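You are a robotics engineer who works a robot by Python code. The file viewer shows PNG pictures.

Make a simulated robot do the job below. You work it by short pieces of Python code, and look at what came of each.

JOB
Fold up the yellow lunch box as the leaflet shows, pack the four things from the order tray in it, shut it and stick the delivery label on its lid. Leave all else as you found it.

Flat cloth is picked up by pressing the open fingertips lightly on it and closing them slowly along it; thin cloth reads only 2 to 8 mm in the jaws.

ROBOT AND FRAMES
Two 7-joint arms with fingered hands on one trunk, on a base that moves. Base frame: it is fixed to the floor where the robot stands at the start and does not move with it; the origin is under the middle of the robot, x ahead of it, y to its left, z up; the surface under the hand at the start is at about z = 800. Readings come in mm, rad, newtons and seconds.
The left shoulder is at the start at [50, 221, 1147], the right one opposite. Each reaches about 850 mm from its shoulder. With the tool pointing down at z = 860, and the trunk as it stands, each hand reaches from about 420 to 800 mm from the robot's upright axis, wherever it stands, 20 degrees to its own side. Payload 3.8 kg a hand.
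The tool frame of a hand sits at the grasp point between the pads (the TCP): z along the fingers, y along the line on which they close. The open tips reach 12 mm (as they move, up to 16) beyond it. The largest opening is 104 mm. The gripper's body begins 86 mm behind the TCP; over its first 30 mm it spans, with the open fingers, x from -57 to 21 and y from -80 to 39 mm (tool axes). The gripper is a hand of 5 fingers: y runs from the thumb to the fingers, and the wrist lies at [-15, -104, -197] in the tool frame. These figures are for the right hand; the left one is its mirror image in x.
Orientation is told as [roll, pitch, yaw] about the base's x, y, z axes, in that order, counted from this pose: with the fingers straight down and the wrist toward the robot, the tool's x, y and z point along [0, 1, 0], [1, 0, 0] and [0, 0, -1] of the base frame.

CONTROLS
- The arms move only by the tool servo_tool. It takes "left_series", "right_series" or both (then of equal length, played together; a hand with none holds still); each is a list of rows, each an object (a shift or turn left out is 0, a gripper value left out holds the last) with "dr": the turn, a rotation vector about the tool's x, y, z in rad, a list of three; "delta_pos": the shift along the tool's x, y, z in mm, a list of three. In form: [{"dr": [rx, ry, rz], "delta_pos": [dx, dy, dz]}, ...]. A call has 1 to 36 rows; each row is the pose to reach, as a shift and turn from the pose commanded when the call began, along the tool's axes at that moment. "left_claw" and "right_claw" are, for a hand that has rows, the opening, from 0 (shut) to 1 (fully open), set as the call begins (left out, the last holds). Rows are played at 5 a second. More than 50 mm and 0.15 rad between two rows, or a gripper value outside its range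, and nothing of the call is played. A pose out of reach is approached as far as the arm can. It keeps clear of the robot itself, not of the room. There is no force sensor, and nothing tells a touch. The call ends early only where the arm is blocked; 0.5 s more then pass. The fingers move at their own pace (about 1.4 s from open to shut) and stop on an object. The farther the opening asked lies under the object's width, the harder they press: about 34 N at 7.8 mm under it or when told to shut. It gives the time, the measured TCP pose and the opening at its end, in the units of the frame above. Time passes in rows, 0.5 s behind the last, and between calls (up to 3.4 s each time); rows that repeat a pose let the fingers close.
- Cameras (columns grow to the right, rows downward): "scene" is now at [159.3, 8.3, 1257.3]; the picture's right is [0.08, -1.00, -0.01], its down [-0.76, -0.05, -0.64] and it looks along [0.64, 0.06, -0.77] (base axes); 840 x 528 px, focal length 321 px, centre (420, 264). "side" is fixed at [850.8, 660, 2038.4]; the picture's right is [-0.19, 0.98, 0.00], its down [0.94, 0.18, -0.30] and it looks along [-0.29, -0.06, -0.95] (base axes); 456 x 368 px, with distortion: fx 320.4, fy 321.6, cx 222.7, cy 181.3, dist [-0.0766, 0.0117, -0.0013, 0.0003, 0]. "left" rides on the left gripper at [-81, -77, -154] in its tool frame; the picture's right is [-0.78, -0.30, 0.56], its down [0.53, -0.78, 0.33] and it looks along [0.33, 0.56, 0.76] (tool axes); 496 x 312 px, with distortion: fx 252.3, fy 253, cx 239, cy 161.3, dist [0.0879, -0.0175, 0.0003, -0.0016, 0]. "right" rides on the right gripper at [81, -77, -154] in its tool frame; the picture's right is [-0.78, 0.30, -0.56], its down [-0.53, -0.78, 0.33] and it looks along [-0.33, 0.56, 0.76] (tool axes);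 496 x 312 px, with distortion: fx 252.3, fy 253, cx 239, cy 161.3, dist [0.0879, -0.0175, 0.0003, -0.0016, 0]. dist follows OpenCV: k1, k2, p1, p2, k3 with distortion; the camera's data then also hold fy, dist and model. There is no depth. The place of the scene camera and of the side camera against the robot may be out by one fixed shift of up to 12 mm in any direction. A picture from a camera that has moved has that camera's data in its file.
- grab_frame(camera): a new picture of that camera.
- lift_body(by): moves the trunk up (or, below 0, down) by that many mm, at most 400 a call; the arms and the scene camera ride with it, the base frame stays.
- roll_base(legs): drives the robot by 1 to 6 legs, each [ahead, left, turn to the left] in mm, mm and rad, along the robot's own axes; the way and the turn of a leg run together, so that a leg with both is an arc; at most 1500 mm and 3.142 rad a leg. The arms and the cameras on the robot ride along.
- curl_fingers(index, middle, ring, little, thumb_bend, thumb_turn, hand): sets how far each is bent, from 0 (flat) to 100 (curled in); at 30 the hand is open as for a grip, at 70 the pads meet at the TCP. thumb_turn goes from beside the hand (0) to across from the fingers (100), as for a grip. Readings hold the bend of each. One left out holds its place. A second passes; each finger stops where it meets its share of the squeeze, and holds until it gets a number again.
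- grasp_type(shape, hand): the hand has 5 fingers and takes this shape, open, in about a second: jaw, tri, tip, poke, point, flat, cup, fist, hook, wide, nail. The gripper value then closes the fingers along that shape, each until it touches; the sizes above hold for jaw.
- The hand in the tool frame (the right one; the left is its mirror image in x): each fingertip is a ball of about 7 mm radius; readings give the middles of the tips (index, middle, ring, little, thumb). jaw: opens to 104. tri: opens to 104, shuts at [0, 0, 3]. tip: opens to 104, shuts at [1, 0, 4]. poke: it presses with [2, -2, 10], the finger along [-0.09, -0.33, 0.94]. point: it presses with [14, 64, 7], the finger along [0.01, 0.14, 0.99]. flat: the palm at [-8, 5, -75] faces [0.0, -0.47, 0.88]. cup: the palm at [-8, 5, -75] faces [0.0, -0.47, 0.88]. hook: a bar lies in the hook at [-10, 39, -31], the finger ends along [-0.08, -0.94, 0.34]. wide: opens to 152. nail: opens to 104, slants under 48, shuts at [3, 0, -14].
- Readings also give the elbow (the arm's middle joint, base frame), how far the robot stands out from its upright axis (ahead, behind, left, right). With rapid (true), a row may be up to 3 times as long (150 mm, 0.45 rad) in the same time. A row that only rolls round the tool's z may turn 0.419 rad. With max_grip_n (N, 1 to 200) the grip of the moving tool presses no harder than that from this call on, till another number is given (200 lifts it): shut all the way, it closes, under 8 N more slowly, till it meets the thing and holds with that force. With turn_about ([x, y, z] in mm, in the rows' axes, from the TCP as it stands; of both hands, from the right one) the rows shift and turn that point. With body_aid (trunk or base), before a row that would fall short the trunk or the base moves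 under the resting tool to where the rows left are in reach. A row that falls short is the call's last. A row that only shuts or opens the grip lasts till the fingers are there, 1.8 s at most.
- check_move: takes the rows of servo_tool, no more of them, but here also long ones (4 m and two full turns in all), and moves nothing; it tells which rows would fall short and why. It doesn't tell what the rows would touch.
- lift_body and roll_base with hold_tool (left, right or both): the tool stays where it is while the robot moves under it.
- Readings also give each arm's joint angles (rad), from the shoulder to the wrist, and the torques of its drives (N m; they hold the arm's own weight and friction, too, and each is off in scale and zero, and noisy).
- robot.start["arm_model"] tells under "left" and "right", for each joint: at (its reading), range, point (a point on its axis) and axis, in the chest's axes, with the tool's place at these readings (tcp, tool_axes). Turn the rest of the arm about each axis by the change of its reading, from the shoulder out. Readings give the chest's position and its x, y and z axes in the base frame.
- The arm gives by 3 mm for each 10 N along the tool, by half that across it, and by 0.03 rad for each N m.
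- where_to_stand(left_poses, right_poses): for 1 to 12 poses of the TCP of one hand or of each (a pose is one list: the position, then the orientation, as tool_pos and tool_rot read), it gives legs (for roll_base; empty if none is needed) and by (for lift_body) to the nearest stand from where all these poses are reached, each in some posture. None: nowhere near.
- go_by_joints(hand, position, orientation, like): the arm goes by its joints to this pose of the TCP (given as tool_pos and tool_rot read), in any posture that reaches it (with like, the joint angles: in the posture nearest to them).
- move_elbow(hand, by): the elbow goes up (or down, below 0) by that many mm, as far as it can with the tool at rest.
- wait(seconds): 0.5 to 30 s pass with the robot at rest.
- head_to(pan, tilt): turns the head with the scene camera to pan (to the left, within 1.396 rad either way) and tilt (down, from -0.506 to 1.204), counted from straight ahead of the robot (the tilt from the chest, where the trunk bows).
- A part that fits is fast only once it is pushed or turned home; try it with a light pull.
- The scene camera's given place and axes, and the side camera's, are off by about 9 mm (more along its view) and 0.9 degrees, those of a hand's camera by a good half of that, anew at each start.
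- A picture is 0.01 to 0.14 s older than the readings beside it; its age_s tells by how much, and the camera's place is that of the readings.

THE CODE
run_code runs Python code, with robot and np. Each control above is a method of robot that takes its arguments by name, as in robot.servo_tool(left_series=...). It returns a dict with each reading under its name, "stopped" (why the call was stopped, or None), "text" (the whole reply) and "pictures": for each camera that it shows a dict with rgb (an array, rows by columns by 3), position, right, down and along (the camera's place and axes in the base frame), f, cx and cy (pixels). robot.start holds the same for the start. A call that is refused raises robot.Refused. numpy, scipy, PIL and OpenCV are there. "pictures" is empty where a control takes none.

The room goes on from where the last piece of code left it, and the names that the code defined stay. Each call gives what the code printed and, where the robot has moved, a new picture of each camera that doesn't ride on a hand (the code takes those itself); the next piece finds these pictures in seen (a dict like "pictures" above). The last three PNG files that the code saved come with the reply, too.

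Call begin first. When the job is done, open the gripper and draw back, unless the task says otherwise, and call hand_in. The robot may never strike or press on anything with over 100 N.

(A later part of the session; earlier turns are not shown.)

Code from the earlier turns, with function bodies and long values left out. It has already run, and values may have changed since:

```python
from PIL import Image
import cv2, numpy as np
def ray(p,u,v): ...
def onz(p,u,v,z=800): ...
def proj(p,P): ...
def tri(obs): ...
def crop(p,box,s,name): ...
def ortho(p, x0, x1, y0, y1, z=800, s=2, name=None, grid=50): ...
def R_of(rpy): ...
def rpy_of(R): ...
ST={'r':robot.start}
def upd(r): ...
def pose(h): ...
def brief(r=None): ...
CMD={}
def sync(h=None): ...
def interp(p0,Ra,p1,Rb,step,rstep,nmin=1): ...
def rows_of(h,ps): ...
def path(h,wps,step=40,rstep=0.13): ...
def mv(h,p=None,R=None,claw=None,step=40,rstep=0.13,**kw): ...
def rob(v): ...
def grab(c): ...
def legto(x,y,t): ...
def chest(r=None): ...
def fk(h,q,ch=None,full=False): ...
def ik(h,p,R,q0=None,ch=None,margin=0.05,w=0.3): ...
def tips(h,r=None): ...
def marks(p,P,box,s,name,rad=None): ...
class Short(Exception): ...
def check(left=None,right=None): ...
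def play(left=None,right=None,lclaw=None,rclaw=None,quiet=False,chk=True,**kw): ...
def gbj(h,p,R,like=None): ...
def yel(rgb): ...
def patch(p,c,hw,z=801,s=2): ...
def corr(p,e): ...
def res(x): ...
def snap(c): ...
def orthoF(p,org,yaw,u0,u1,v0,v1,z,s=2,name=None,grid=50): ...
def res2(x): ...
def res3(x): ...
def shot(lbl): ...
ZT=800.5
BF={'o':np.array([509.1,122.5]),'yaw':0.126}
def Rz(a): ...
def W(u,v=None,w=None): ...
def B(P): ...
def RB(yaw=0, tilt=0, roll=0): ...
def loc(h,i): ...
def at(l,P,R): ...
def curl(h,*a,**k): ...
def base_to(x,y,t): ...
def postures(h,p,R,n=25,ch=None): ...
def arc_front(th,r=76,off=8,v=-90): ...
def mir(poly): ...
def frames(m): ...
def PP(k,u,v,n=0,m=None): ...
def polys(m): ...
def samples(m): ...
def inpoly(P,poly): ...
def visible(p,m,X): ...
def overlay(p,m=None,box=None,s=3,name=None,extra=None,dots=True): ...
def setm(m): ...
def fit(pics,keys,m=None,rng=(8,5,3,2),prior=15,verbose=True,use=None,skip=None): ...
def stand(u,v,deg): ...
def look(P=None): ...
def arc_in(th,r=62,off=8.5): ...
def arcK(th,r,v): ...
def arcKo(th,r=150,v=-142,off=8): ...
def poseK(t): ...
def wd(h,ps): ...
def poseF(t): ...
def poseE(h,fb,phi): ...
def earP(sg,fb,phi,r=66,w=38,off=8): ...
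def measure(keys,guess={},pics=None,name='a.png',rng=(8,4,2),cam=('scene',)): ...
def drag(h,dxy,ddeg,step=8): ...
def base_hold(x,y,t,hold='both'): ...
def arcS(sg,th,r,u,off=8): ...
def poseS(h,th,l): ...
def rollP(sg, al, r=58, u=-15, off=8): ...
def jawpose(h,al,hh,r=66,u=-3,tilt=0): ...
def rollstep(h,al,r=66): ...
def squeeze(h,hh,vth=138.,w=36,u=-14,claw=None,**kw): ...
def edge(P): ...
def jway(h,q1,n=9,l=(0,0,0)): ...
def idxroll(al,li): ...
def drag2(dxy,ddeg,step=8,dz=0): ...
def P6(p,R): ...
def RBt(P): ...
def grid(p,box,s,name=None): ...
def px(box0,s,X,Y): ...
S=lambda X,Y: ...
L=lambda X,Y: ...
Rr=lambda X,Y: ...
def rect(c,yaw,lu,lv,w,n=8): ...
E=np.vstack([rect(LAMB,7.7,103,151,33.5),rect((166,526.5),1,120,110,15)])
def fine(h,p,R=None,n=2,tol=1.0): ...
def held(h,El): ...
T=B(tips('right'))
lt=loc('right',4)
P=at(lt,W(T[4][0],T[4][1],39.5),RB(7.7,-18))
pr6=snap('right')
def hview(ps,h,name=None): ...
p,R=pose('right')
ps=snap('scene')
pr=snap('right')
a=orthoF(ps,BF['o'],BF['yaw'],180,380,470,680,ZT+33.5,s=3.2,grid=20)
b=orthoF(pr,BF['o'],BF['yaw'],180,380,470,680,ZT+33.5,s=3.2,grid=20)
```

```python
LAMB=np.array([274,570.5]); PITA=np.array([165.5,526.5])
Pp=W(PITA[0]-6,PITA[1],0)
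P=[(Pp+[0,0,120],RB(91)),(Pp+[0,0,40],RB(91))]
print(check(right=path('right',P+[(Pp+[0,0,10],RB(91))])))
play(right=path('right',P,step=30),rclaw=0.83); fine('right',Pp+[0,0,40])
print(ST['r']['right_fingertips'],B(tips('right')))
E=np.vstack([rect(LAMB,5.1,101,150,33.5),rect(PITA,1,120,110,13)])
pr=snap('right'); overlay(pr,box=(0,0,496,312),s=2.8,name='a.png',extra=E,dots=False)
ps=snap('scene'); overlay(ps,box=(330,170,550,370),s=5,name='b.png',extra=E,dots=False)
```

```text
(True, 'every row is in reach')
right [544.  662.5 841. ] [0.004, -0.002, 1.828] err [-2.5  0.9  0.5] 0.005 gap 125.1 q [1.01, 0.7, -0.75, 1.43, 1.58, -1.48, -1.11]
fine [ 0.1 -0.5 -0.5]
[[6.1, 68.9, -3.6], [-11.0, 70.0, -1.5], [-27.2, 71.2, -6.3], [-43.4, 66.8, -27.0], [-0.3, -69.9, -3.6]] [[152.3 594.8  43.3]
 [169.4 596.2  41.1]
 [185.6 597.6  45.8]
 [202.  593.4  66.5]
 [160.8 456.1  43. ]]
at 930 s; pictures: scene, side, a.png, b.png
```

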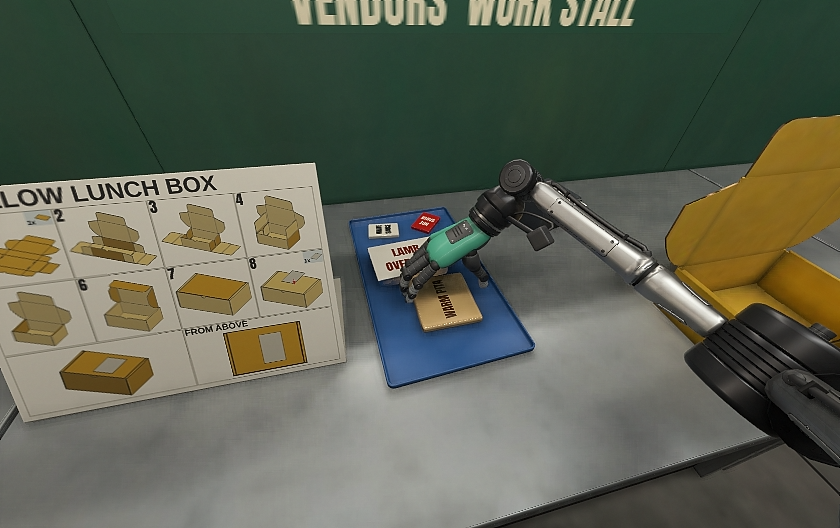

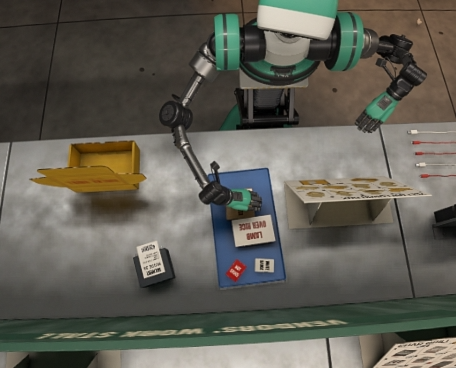

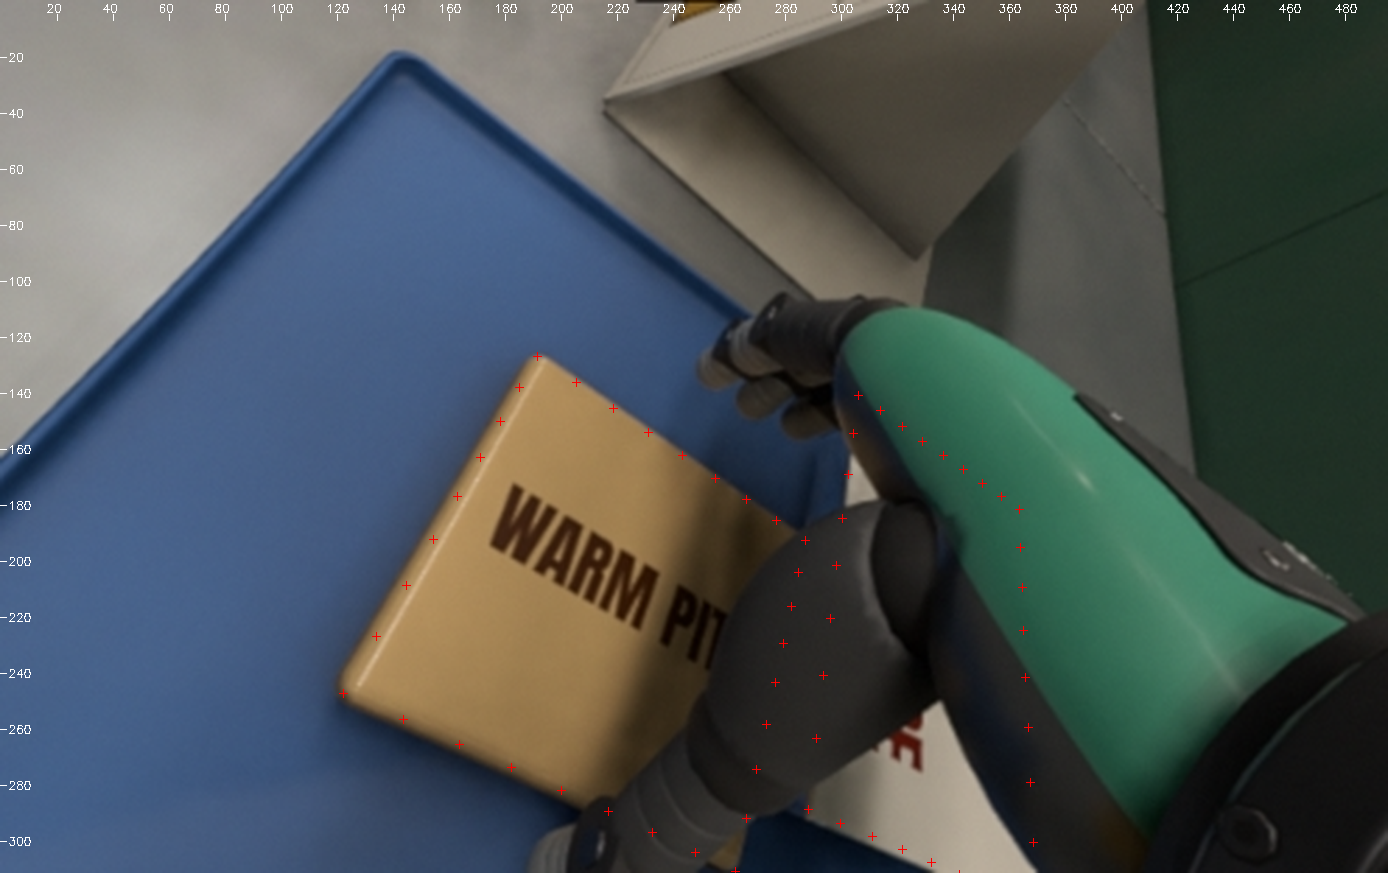

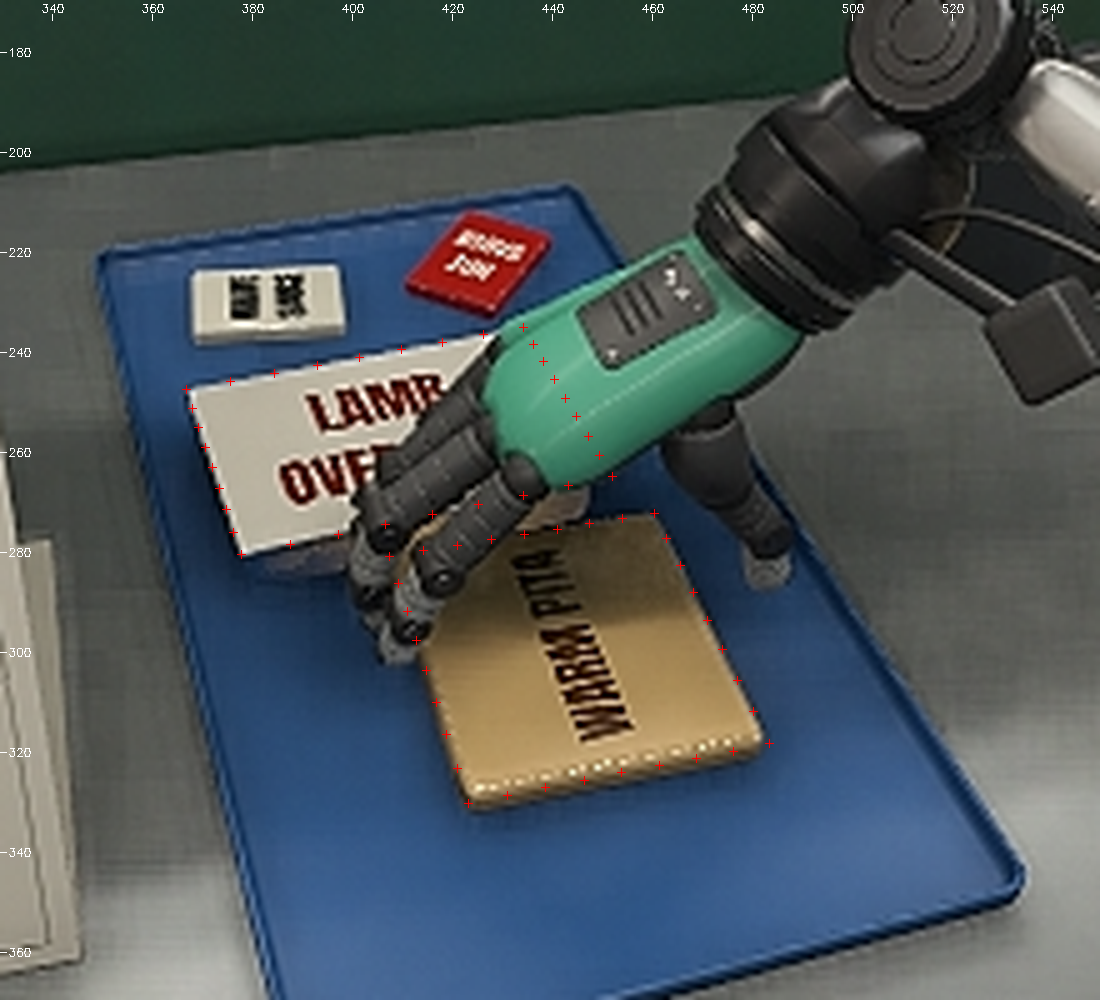

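```python
mv('right',CMD['right'][0]-[0,0,24],step=6); print(B(tips('right'))[:,2])
mv('right',CMD['right'][0]-[0,0,6],step=2); print(B(tips('right'))[:,2])
play(right=[CMD['right']]*12,rclaw=0.55,max_grip_n=14); print(B(tips('right')))
p0,R0_=pose('right'); Eloc=(rect(PITA,1,120,110,13)-p0)@R0_
play(right=path('right',[CMD['right'][0]+W(-10,0,0)-W(0,0,0),CMD['right'][0]+W(-45,0,10)-W(0,0,0)],step=5)); print(B(tips('right')))
pr=snap('right'); overlay(pr,box=(0,0,496,312),s=2.8,name='a.png',extra=held('right',Eloc),dots=False)
ps=snap('scene'); overlay(ps,box=(330,190,550,390),s=5,name='b.png',extra=held('right',Eloc),dots=False)
```

```text
right [546.7 659.5 815.3] [0.004, -0.002, 1.826] err [-1.  -1.4  1.4] 0.005 gap 125.1 q [0.98, 0.69, -0.76, 1.4, 1.56, -1.45, -1.16]
[18.6 16.4 21.1 41.8 18.3]
right [545.8 659.9 810.9] [0.004, -0.002, 1.826] err [-1.9 -1.   3. ] 0.005 gap 125.1 q [0.97, 0.68, -0.76, 1.4, 1.56, -1.44, -1.16]
[14.2 12.  16.7 37.4 13.9]
right [544.3 660.6 812.3] [-0.005, -0.009, 1.83] err [-3.4 -0.3  4.4] 0.010 gap 107.3 q [0.97, 0.69, -0.75, 1.4, 1.56, -1.44, -1.16]
[[150.  585.6  10.1]
 [167.4 585.5   9.1]
 [184.2 584.4  12.7]
 [198.7 581.2  31. ]
 [157.4 463.2  10.6]]
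right [502.5 649.  819.5] [0.001, -0.001, 1.827] err [-1.5 -1.1  1.6] 0.002 gap 105.0 q [0.86, 0.81, -0.72, 1.63, 1.58, -1.41, -1.06]
[[107.2 584.6  17.3]
 [123.8 583.2  14.5]
 [141.  583.   19.2]
 [155.6 579.9  37.5]
 [114.3 460.8  18.2]]
at 938 s; pictures: scene, side, a.png, b.png
```

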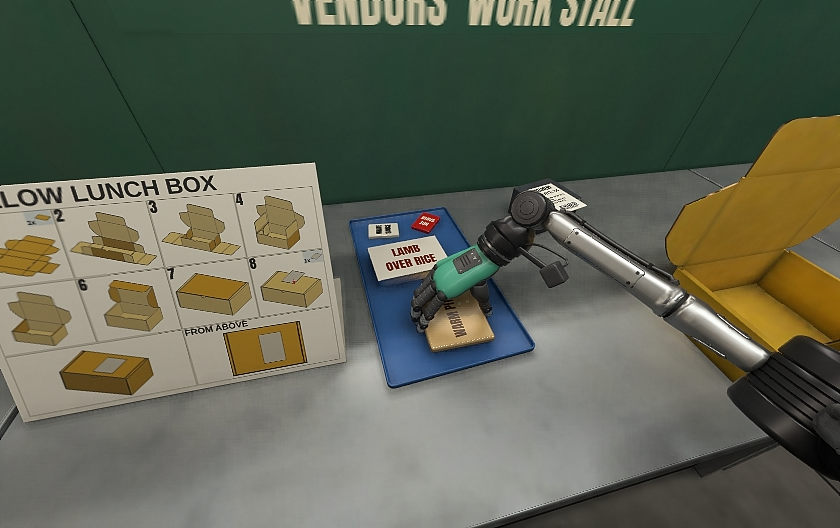

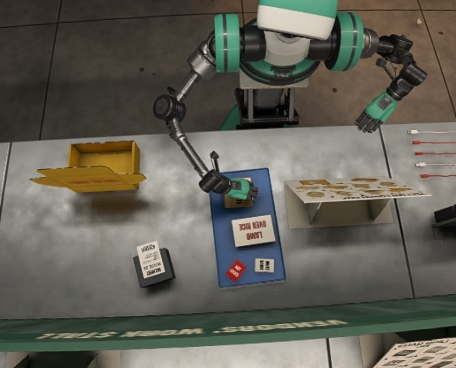

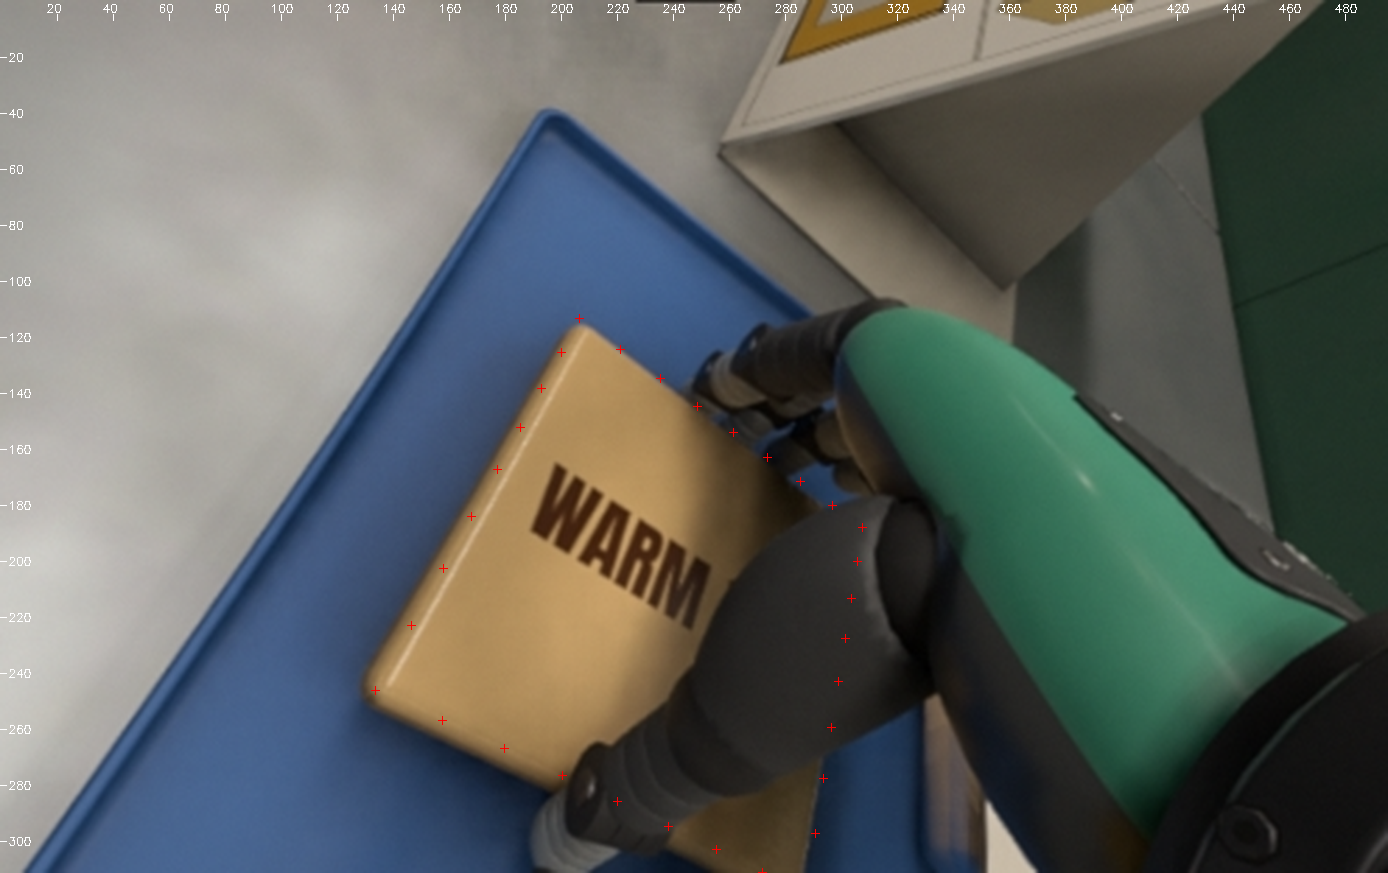

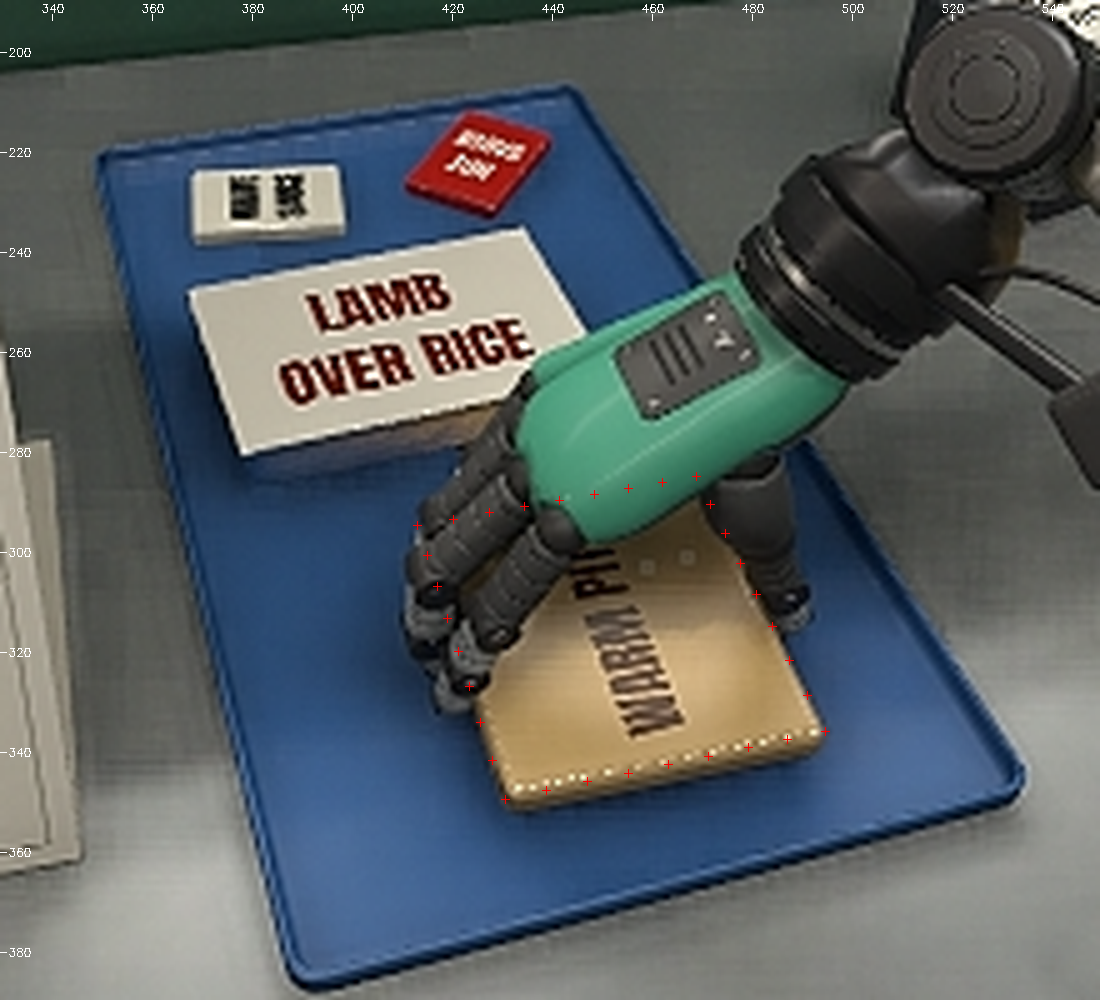

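```python
mv('right',CMD['right'][0]-[0,0,7],step=3)
play(right=[CMD['right']]*5,rclaw=0.82)
mv('right',CMD['right'][0]+[0,0,70],step=15)
G=LAMB+5*np.array([-np.sin(np.radians(5.1)),np.cos(np.radians(5.1))])
play(right=path('right',[(W(200,540,110),RB(40)),(W(*G,75),RB(5.1)),(W(*G,48),RB(5.1))],step=25),rclaw=0.76); fine('right',W(*G,48))
mv('right',CMD['right'][0]-[0,0,34],step=6); print(B(tips('right')))
play(right=[CMD['right']]*15,rclaw=0.45,max_grip_n=22); print(B(tips('right')))
p0,R0_=pose('right'); Eloc=(rect(LAMB,5.1,101,150,33.5)-p0)@R0_
pr6=snap('right'); overlay(pr6,box=(0,0,496,312),s=2.8,name='a.png',extra=held('right',Eloc),dots=False)
```

```text
right [501.8 648.5 815.4] [0.0, -0.007, 1.829] err [-2.2 -1.6  4.5] 0.007 gap 104.7 q [0.85, 0.81, -0.72, 1.62, 1.58, -1.4, -1.08]
right [502.  648.8 813.4] [0.001, -0.002, 1.831] err [-2.  -1.3  2.5] 0.003 gap 124.5 q [0.85, 0.8, -0.72, 1.62, 1.58, -1.4, -1.08]
right [502.9 648.1 883.1] [0.001, -0.002, 1.829] err [-1.1 -2.   2.2] 0.002 gap 124.5 q [0.95, 0.82, -0.67, 1.69, 1.63, -1.51, -0.97]
right [646.3 735.8 848.8] [0.005, 0.001, 0.328] err [ 0.7 -0.5  0.3] 0.005 gap 114.9 q [1.09, 0.47, -0.87, 1.45, 0.59, -1.28, 0.61]
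fine [ 0.7 -0.5  0.3]
right [644.8 735.4 816.1] [0.005, -0.001, 0.328] err [-0.8 -0.9  1.6] 0.005 gap 114.9 q [1.05, 0.48, -0.91, 1.42, 0.56, -1.2, 0.63]
[[335.8 585.8  15.9]
 [337.9 569.8  14.8]
 [339.8 553.9  17.7]
 [338.2 536.5  38. ]
 [207.5 569.8  16.3]]
right [645.4 735.5 818.7] [0.005, 0.003, 0.33] err [-0.2 -0.8  4.2] 0.006 gap 100.8 q [1.06, 0.47, -0.9, 1.42, 0.57, -1.21, 0.62]
[[332.9 586.1  16. ]
 [324.8 569.   14.7]
 [327.6 551.9  17.6]
 [331.  537.8  35.3]
 [212.3 570.   17.7]]
at 951 s; pictures: scene, side, a.png
```

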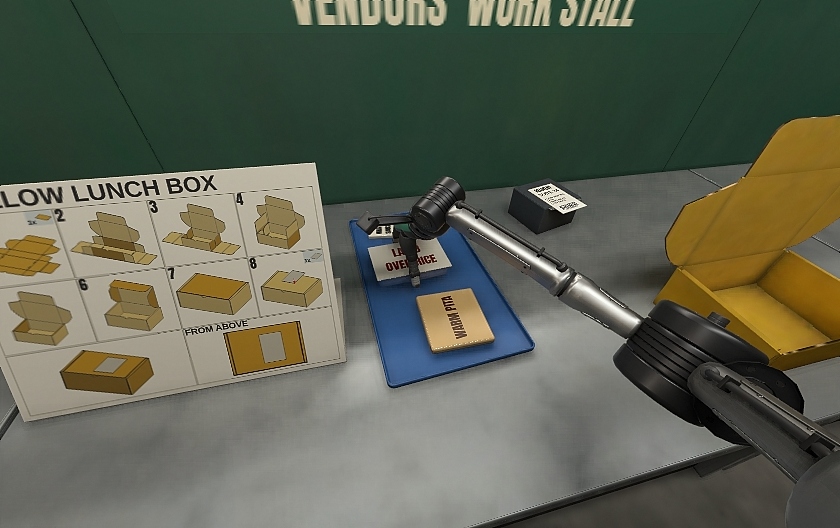

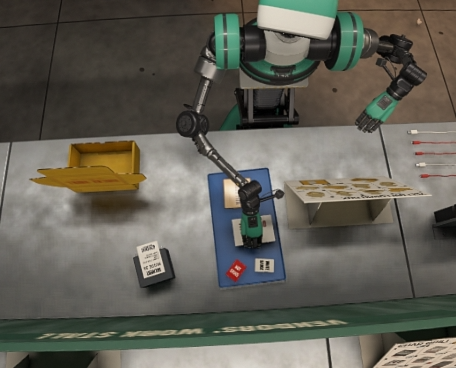

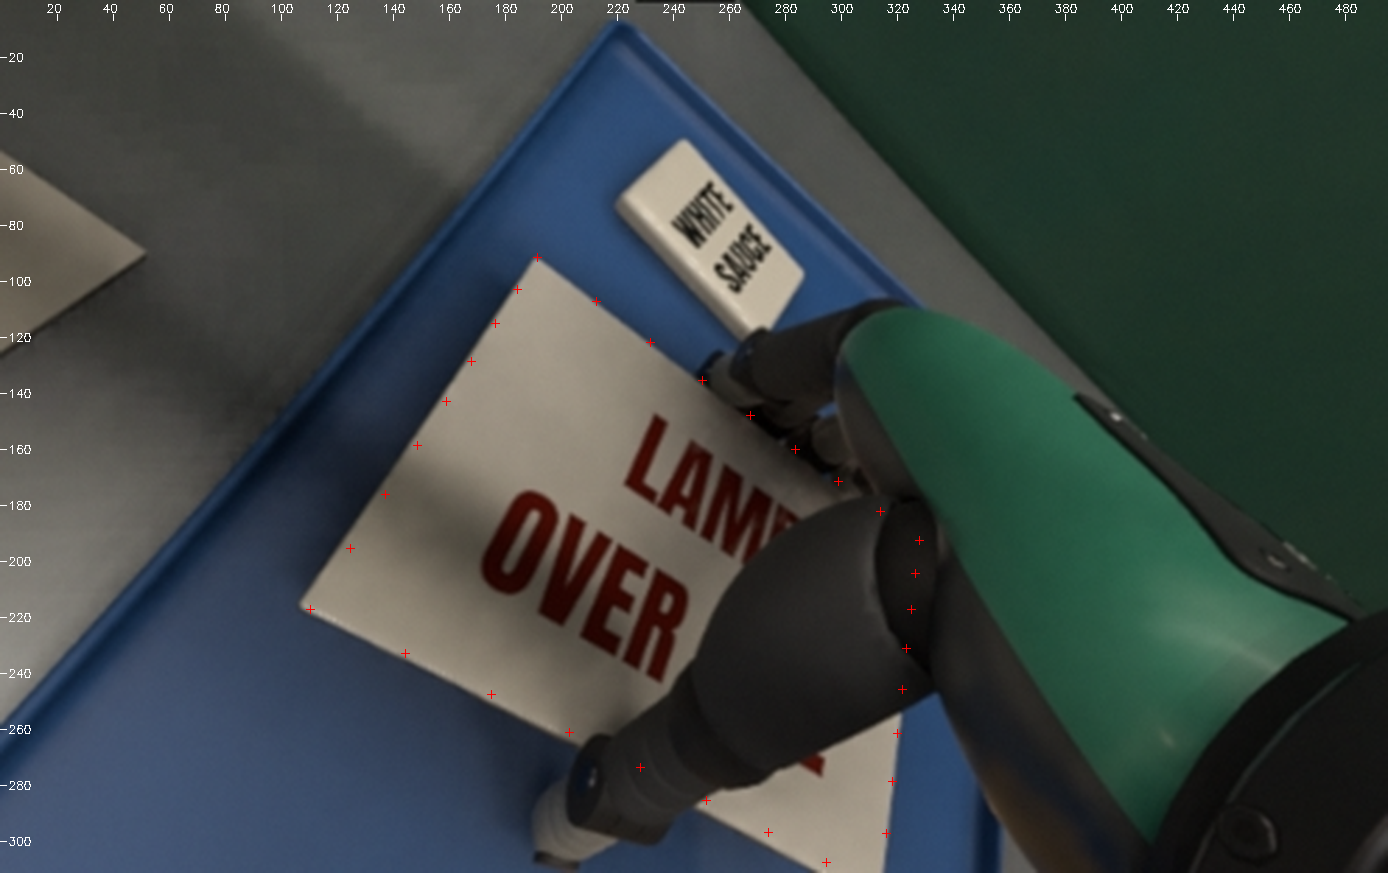

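```python
for i in range(3):
    mv('right',CMD['right'][0]+[0,0,4],step=2,quiet=True); print(B(pose('right')[0]),ST['r']['right_fingertips'],ST['r']['right_finger_gap'])
pr6=snap('right'); overlay(pr6,box=(0,0,496,312),s=2.8,name='a.png',extra=held('right',Eloc),dots=False)
ps=snap('scene'); overlay(ps,box=(330,190,550,390),s=5,name='b.png',extra=held('right',Eloc),dots=False)
```

```text
[274.1 573.9  18.7] [[6.0, 60.6, 2.0], [-10.3, 51.0, 3.3], [-27.6, 52.2, 0.3], [-41.9, 54.3, -17.5], [0.7, -61.0, 0.7]] 100.8
[273.3 572.9  21.6] [[6.0, 60.6, 2.0], [-10.3, 51.0, 3.3], [-27.8, 52.7, 1.1], [-41.9, 53.3, -16.9], [0.8, -58.9, 2.1]] 94.7
[272.6 573.9  25.4] [[5.9, 58.2, 3.2], [-11.7, 50.8, 3.6], [-28.2, 51.6, 0.1], [-41.7, 51.0, -16.0], [0.7, -58.1, 2.3]] 95.4
at 954 s; pictures: scene, side, a.png, b.png
```

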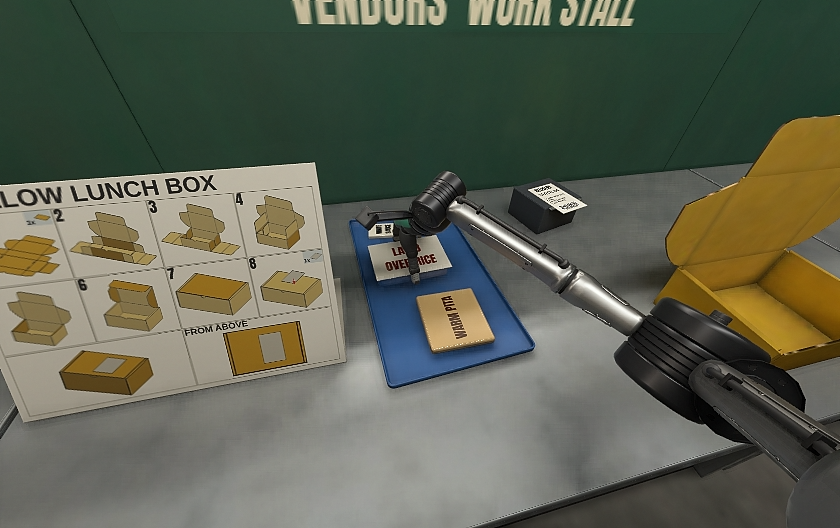

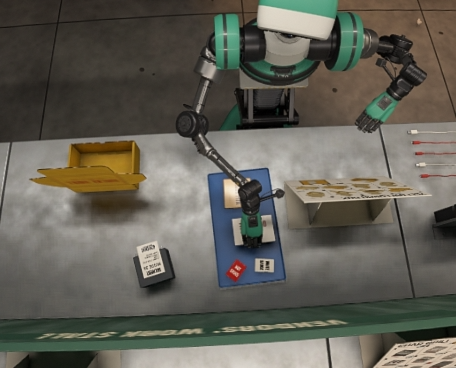

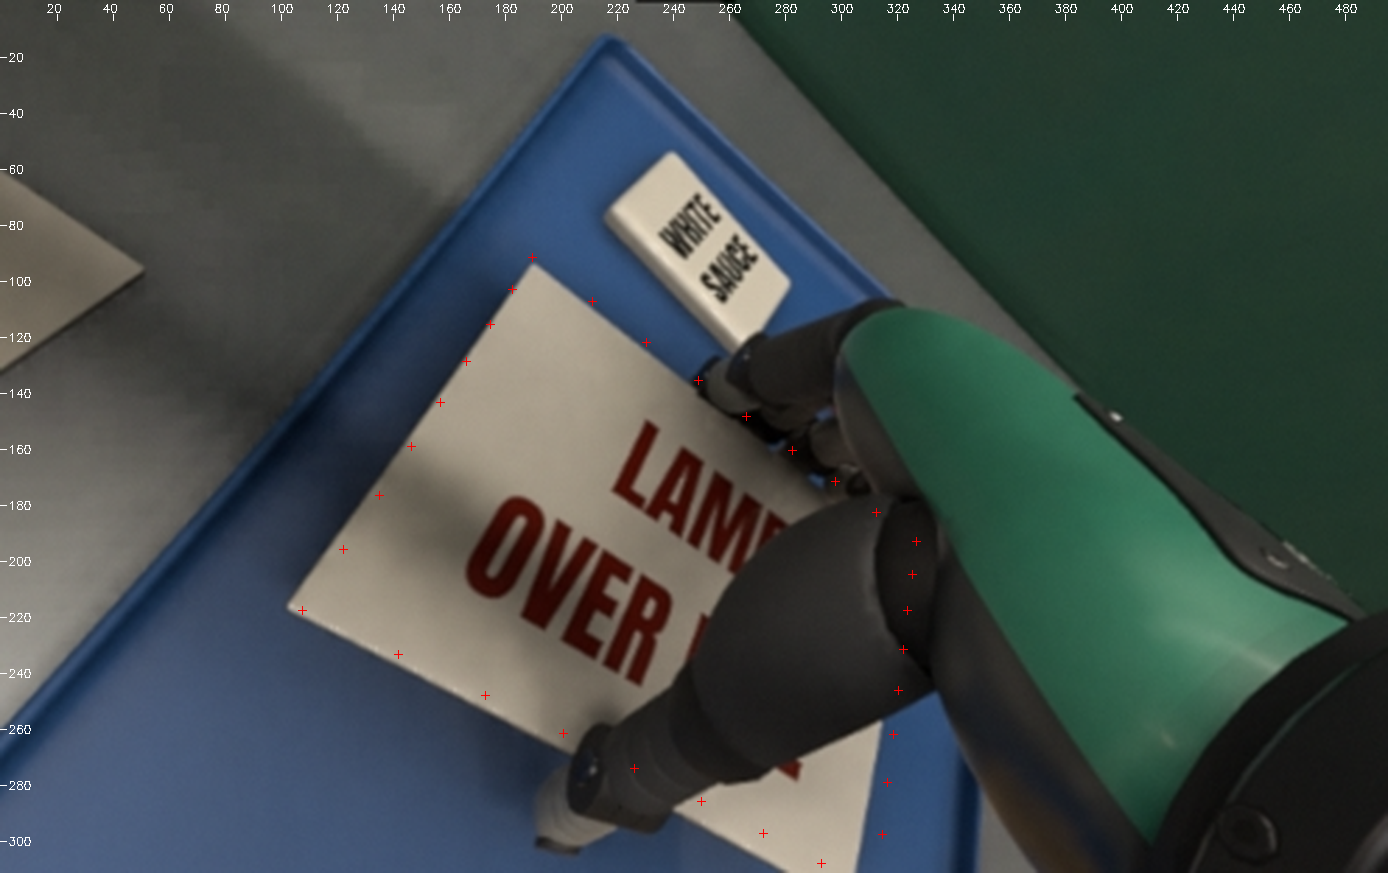

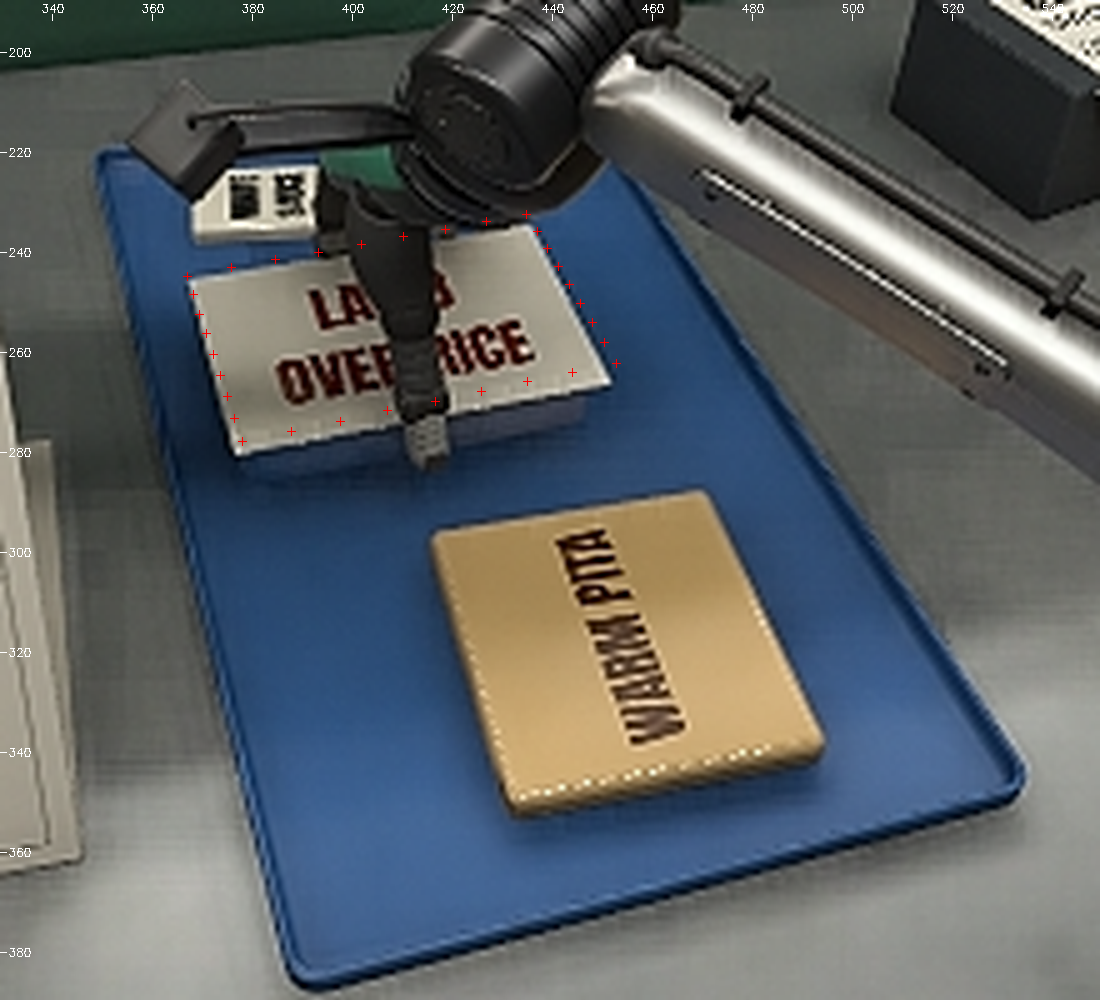

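```python
play(right=[CMD['right']]*5,rclaw=0.78)
pr=snap('right'); ps=snap('scene')
a=orthoF(ps,BF['o'],BF['yaw'],180,380,470,680,ZT+33.5,s=3.2,grid=20); b=orthoF(pr,BF['o'],BF['yaw'],180,380,470,680,ZT+33.5,s=3.2,grid=20)
Image.fromarray(np.hstack([a,b])).save('c.png')
G=LAMB+4.5*np.array([-np.sin(np.radians(5.1)),np.cos(np.radians(5.1))])+[-3,0]
mv('right',W(*G,21),RB(5.1,4),step=3); fine('right',W(*G,21)); print(B(tips('right')))
play(right=[CMD['right']]*14,rclaw=0.45,max_grip_n=12); print(B(tips('right')))
p0,R0_=pose('right'); Eloc=(rect(LAMB,5.1,101,150,33.5)-p0)@R0_
for i in range(3):
    mv('right',CMD['right'][0]+[0,0,5],step=2,quiet=True); print(B(pose('right')[0]),ST['r']['right_fingertips'],ST['r']['right_finger_gap'])
pr6=snap('right'); overlay(pr6,box=(0,0,496,312),s=2.8,name='a.png',extra=held('right',Eloc),dots=False)
ps=snap('scene'); overlay(ps,box=(330,190,550,390),s=5,name='b.png',extra=held('right',Eloc),dots=False)
```

```text
right [645.8 734.8 827. ] [0.003, -0.001, 0.328] err [ 0.2 -1.5  0.5] 0.004 gap 118.5 q [1.07, 0.48, -0.9, 1.44, 0.58, -1.23, 0.62]
right [642.7 734.6 822.7] [0.001, -0.068, 0.328] err [-0.2 -0.6  1.2] 0.003 gap 118.5 q [1.02, 0.51, -0.9, 1.5, 0.51, -1.18, 0.67]
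fine [-0.1 -1.  -0.1]
[[334.  585.4  27.4]
 [336.7 568.3  25.5]
 [337.9 552.6  29.8]
 [335.6 536.8  47.8]
 [204.1 568.6  19.1]]
right [643.6 733.9 822.6] [0.001, -0.065, 0.329] err [ 0.5 -1.7  2.1] 0.005 gap 94.3 q [1.02, 0.51, -0.9, 1.5, 0.51, -1.18, 0.67]
[[328.3 584.2  22.4]
 [323.7 566.7  22. ]
 [324.5 550.7  23.3]
 [324.3 534.9  41.5]
 [213.5 568.5  16.4]]
[269.6 573.1  25.4] [[5.5, 57.9, 3.5], [-11.5, 51.8, 3.5], [-27.5, 51.3, 2.1], [-43.2, 50.9, -16.2], [-0.6, -56.4, 1.0]] 92.2
[270.9 573.5  31.5] [[5.5, 57.9, 3.5], [-11.6, 49.8, 4.7], [-27.0, 52.0, 1.3], [-43.2, 50.9, -16.2], [0.0, -56.2, 2.7]] 89.3
[270.  572.6  37.6] [[5.5, 57.9, 3.5], [-11.6, 49.8, 4.7], [-27.0, 52.0, 1.3], [-43.2, 50.9, -16.2], [0.0, -56.2, 2.7]] 89.3
at 964 s; pictures: scene, side, c.png, a.png, b.png
```

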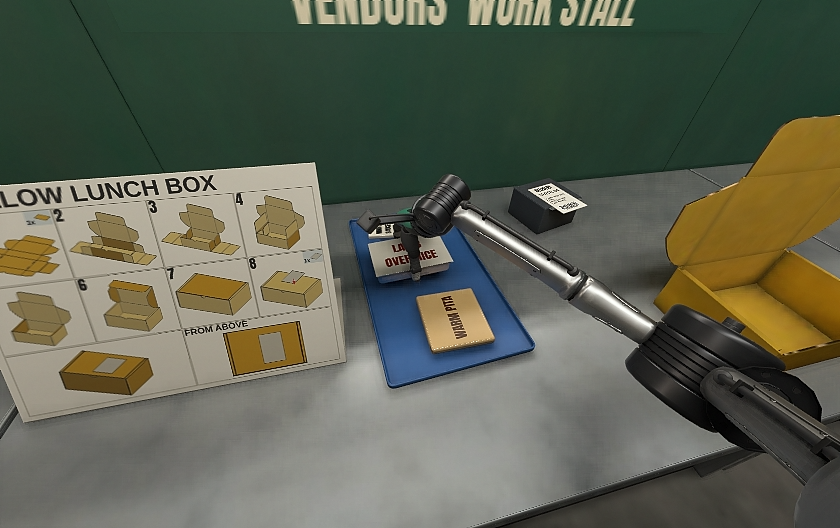

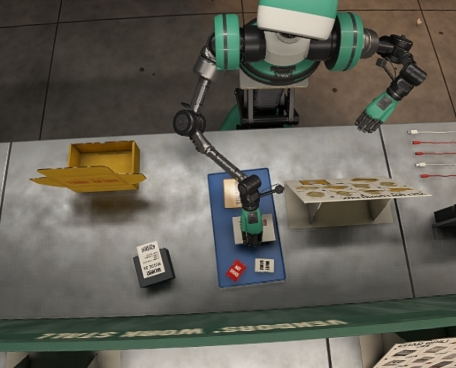

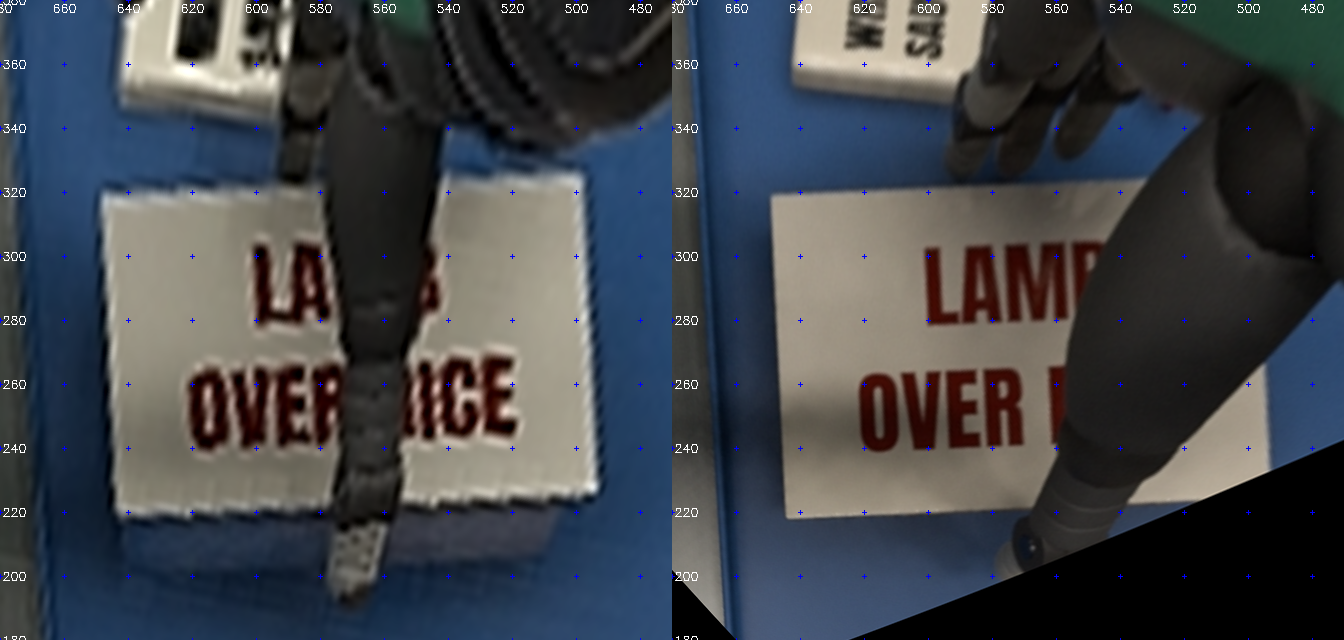

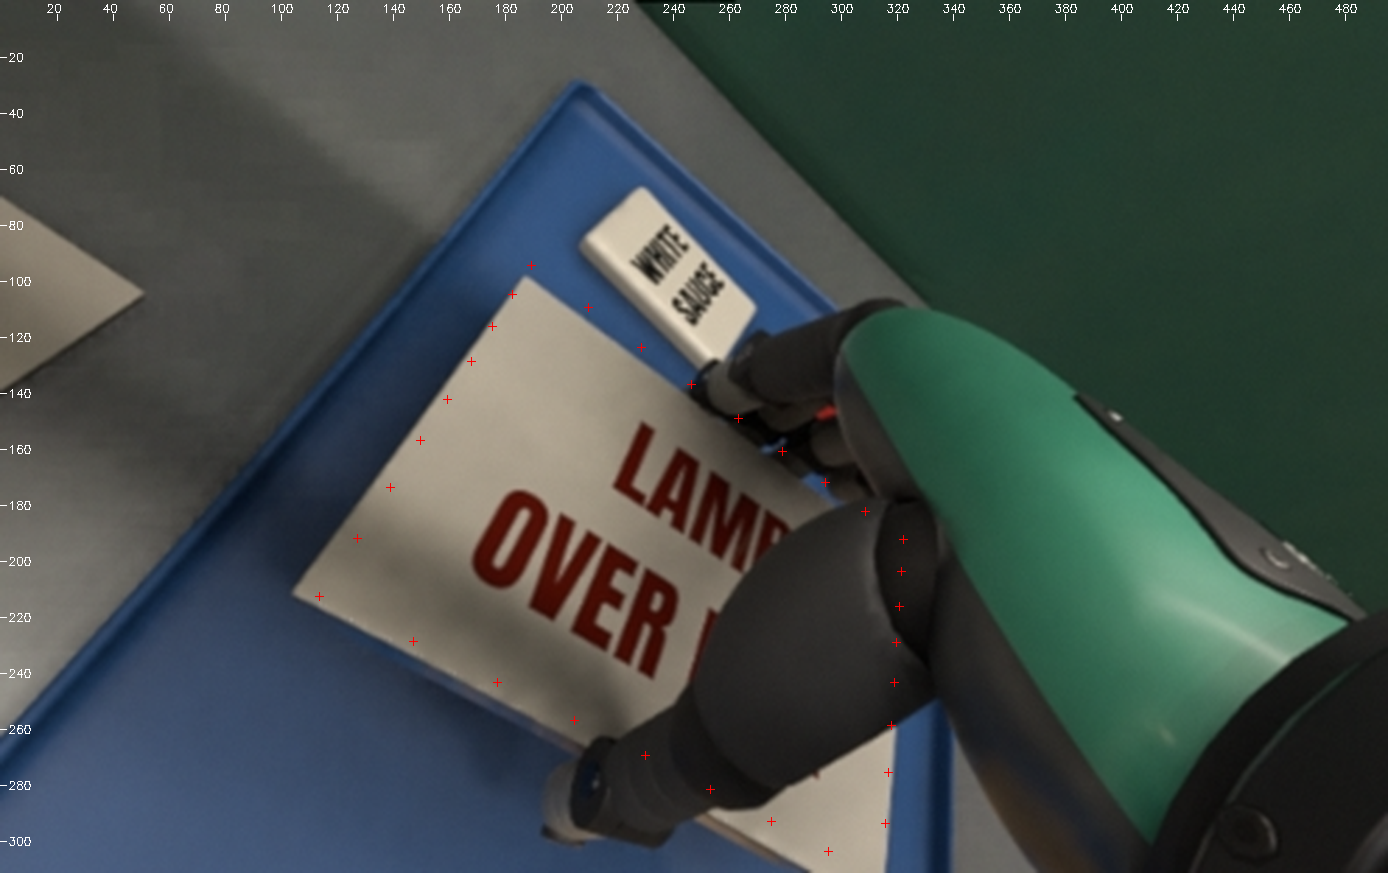

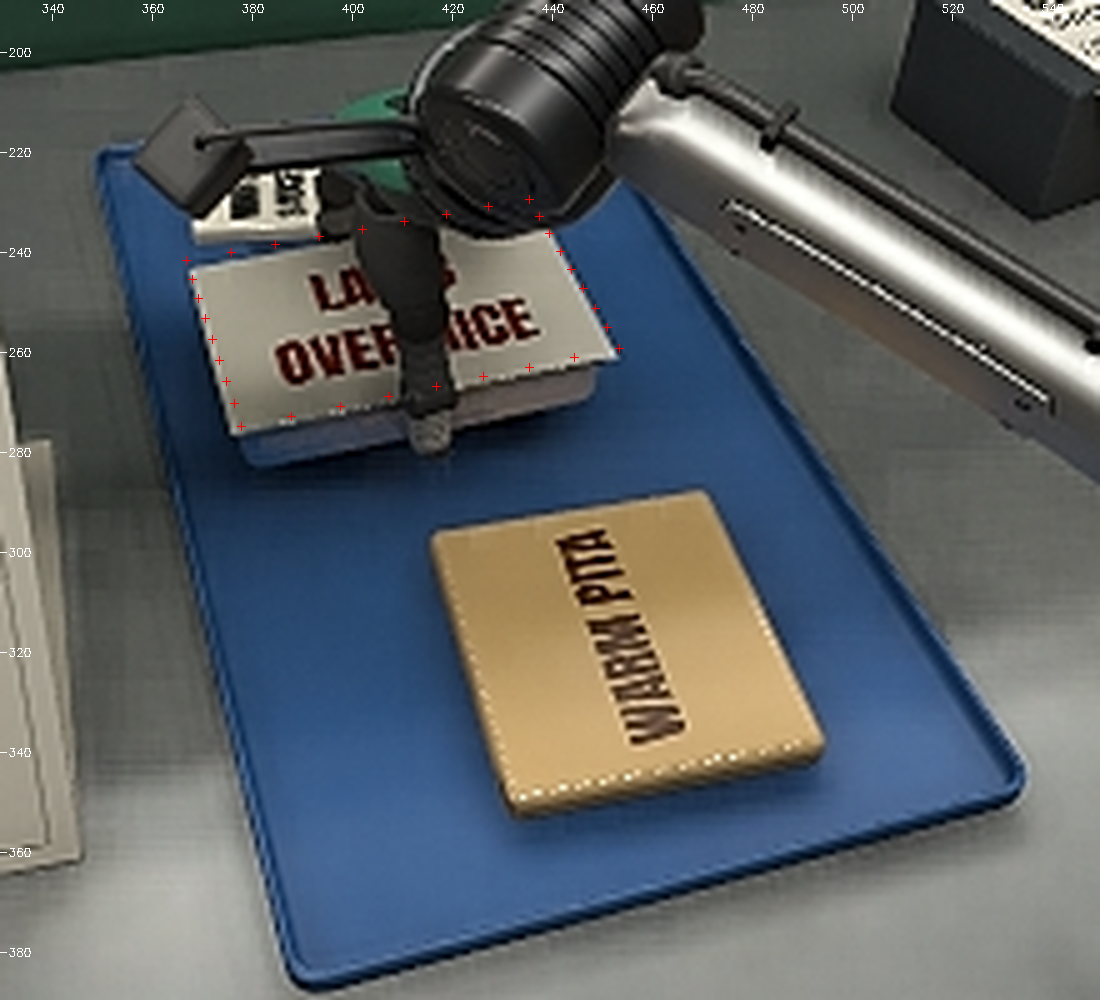

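```python
mv('right',CMD['right'][0]+[0,0,10],step=3); q1=snap('right'); print(ST['r']['right_fingertips'])
upd(robot.wait(seconds=10)); q2=snap('right'); print(ST['r']['right_fingertips'],ST['r']['right_finger_gap'])
a=overlay(q1,box=(90,80,340,312),s=2.8,extra=held('right',Eloc),dots=False); b=overlay(q2,box=(90,80,340,312),s=2.8,extra=held('right',Eloc),dots=False)
Image.fromarray(np.hstack([a,b])).save('a.png')
ps=snap('scene'); overlay(ps,box=(330,190,550,390),s=5,name='b.png',extra=held('right',Eloc),dots=False)
```

```text
right [643.3 733.  846. ] [0.0, -0.067, 0.326] err [ 0.2 -2.6  0.5] 0.005 gap 95.1 q [1.04, 0.52, -0.88, 1.53, 0.53, -1.23, 0.67]
[[5.5, 57.9, 3.5], [-11.6, 49.8, 4.7], [-27.0, 52.0, 1.3], [-43.2, 50.9, -16.2], [-0.4, -58.0, 1.4]]
[[5.6, 40.9, 4.0], [-10.6, 40.6, 4.5], [-27.7, 41.8, 0.1], [-42.1, 42.6, -12.4], [-0.4, -41.8, 2.8]] 67.2
at 975 s; pictures: scene, side, a.png, b.png
```

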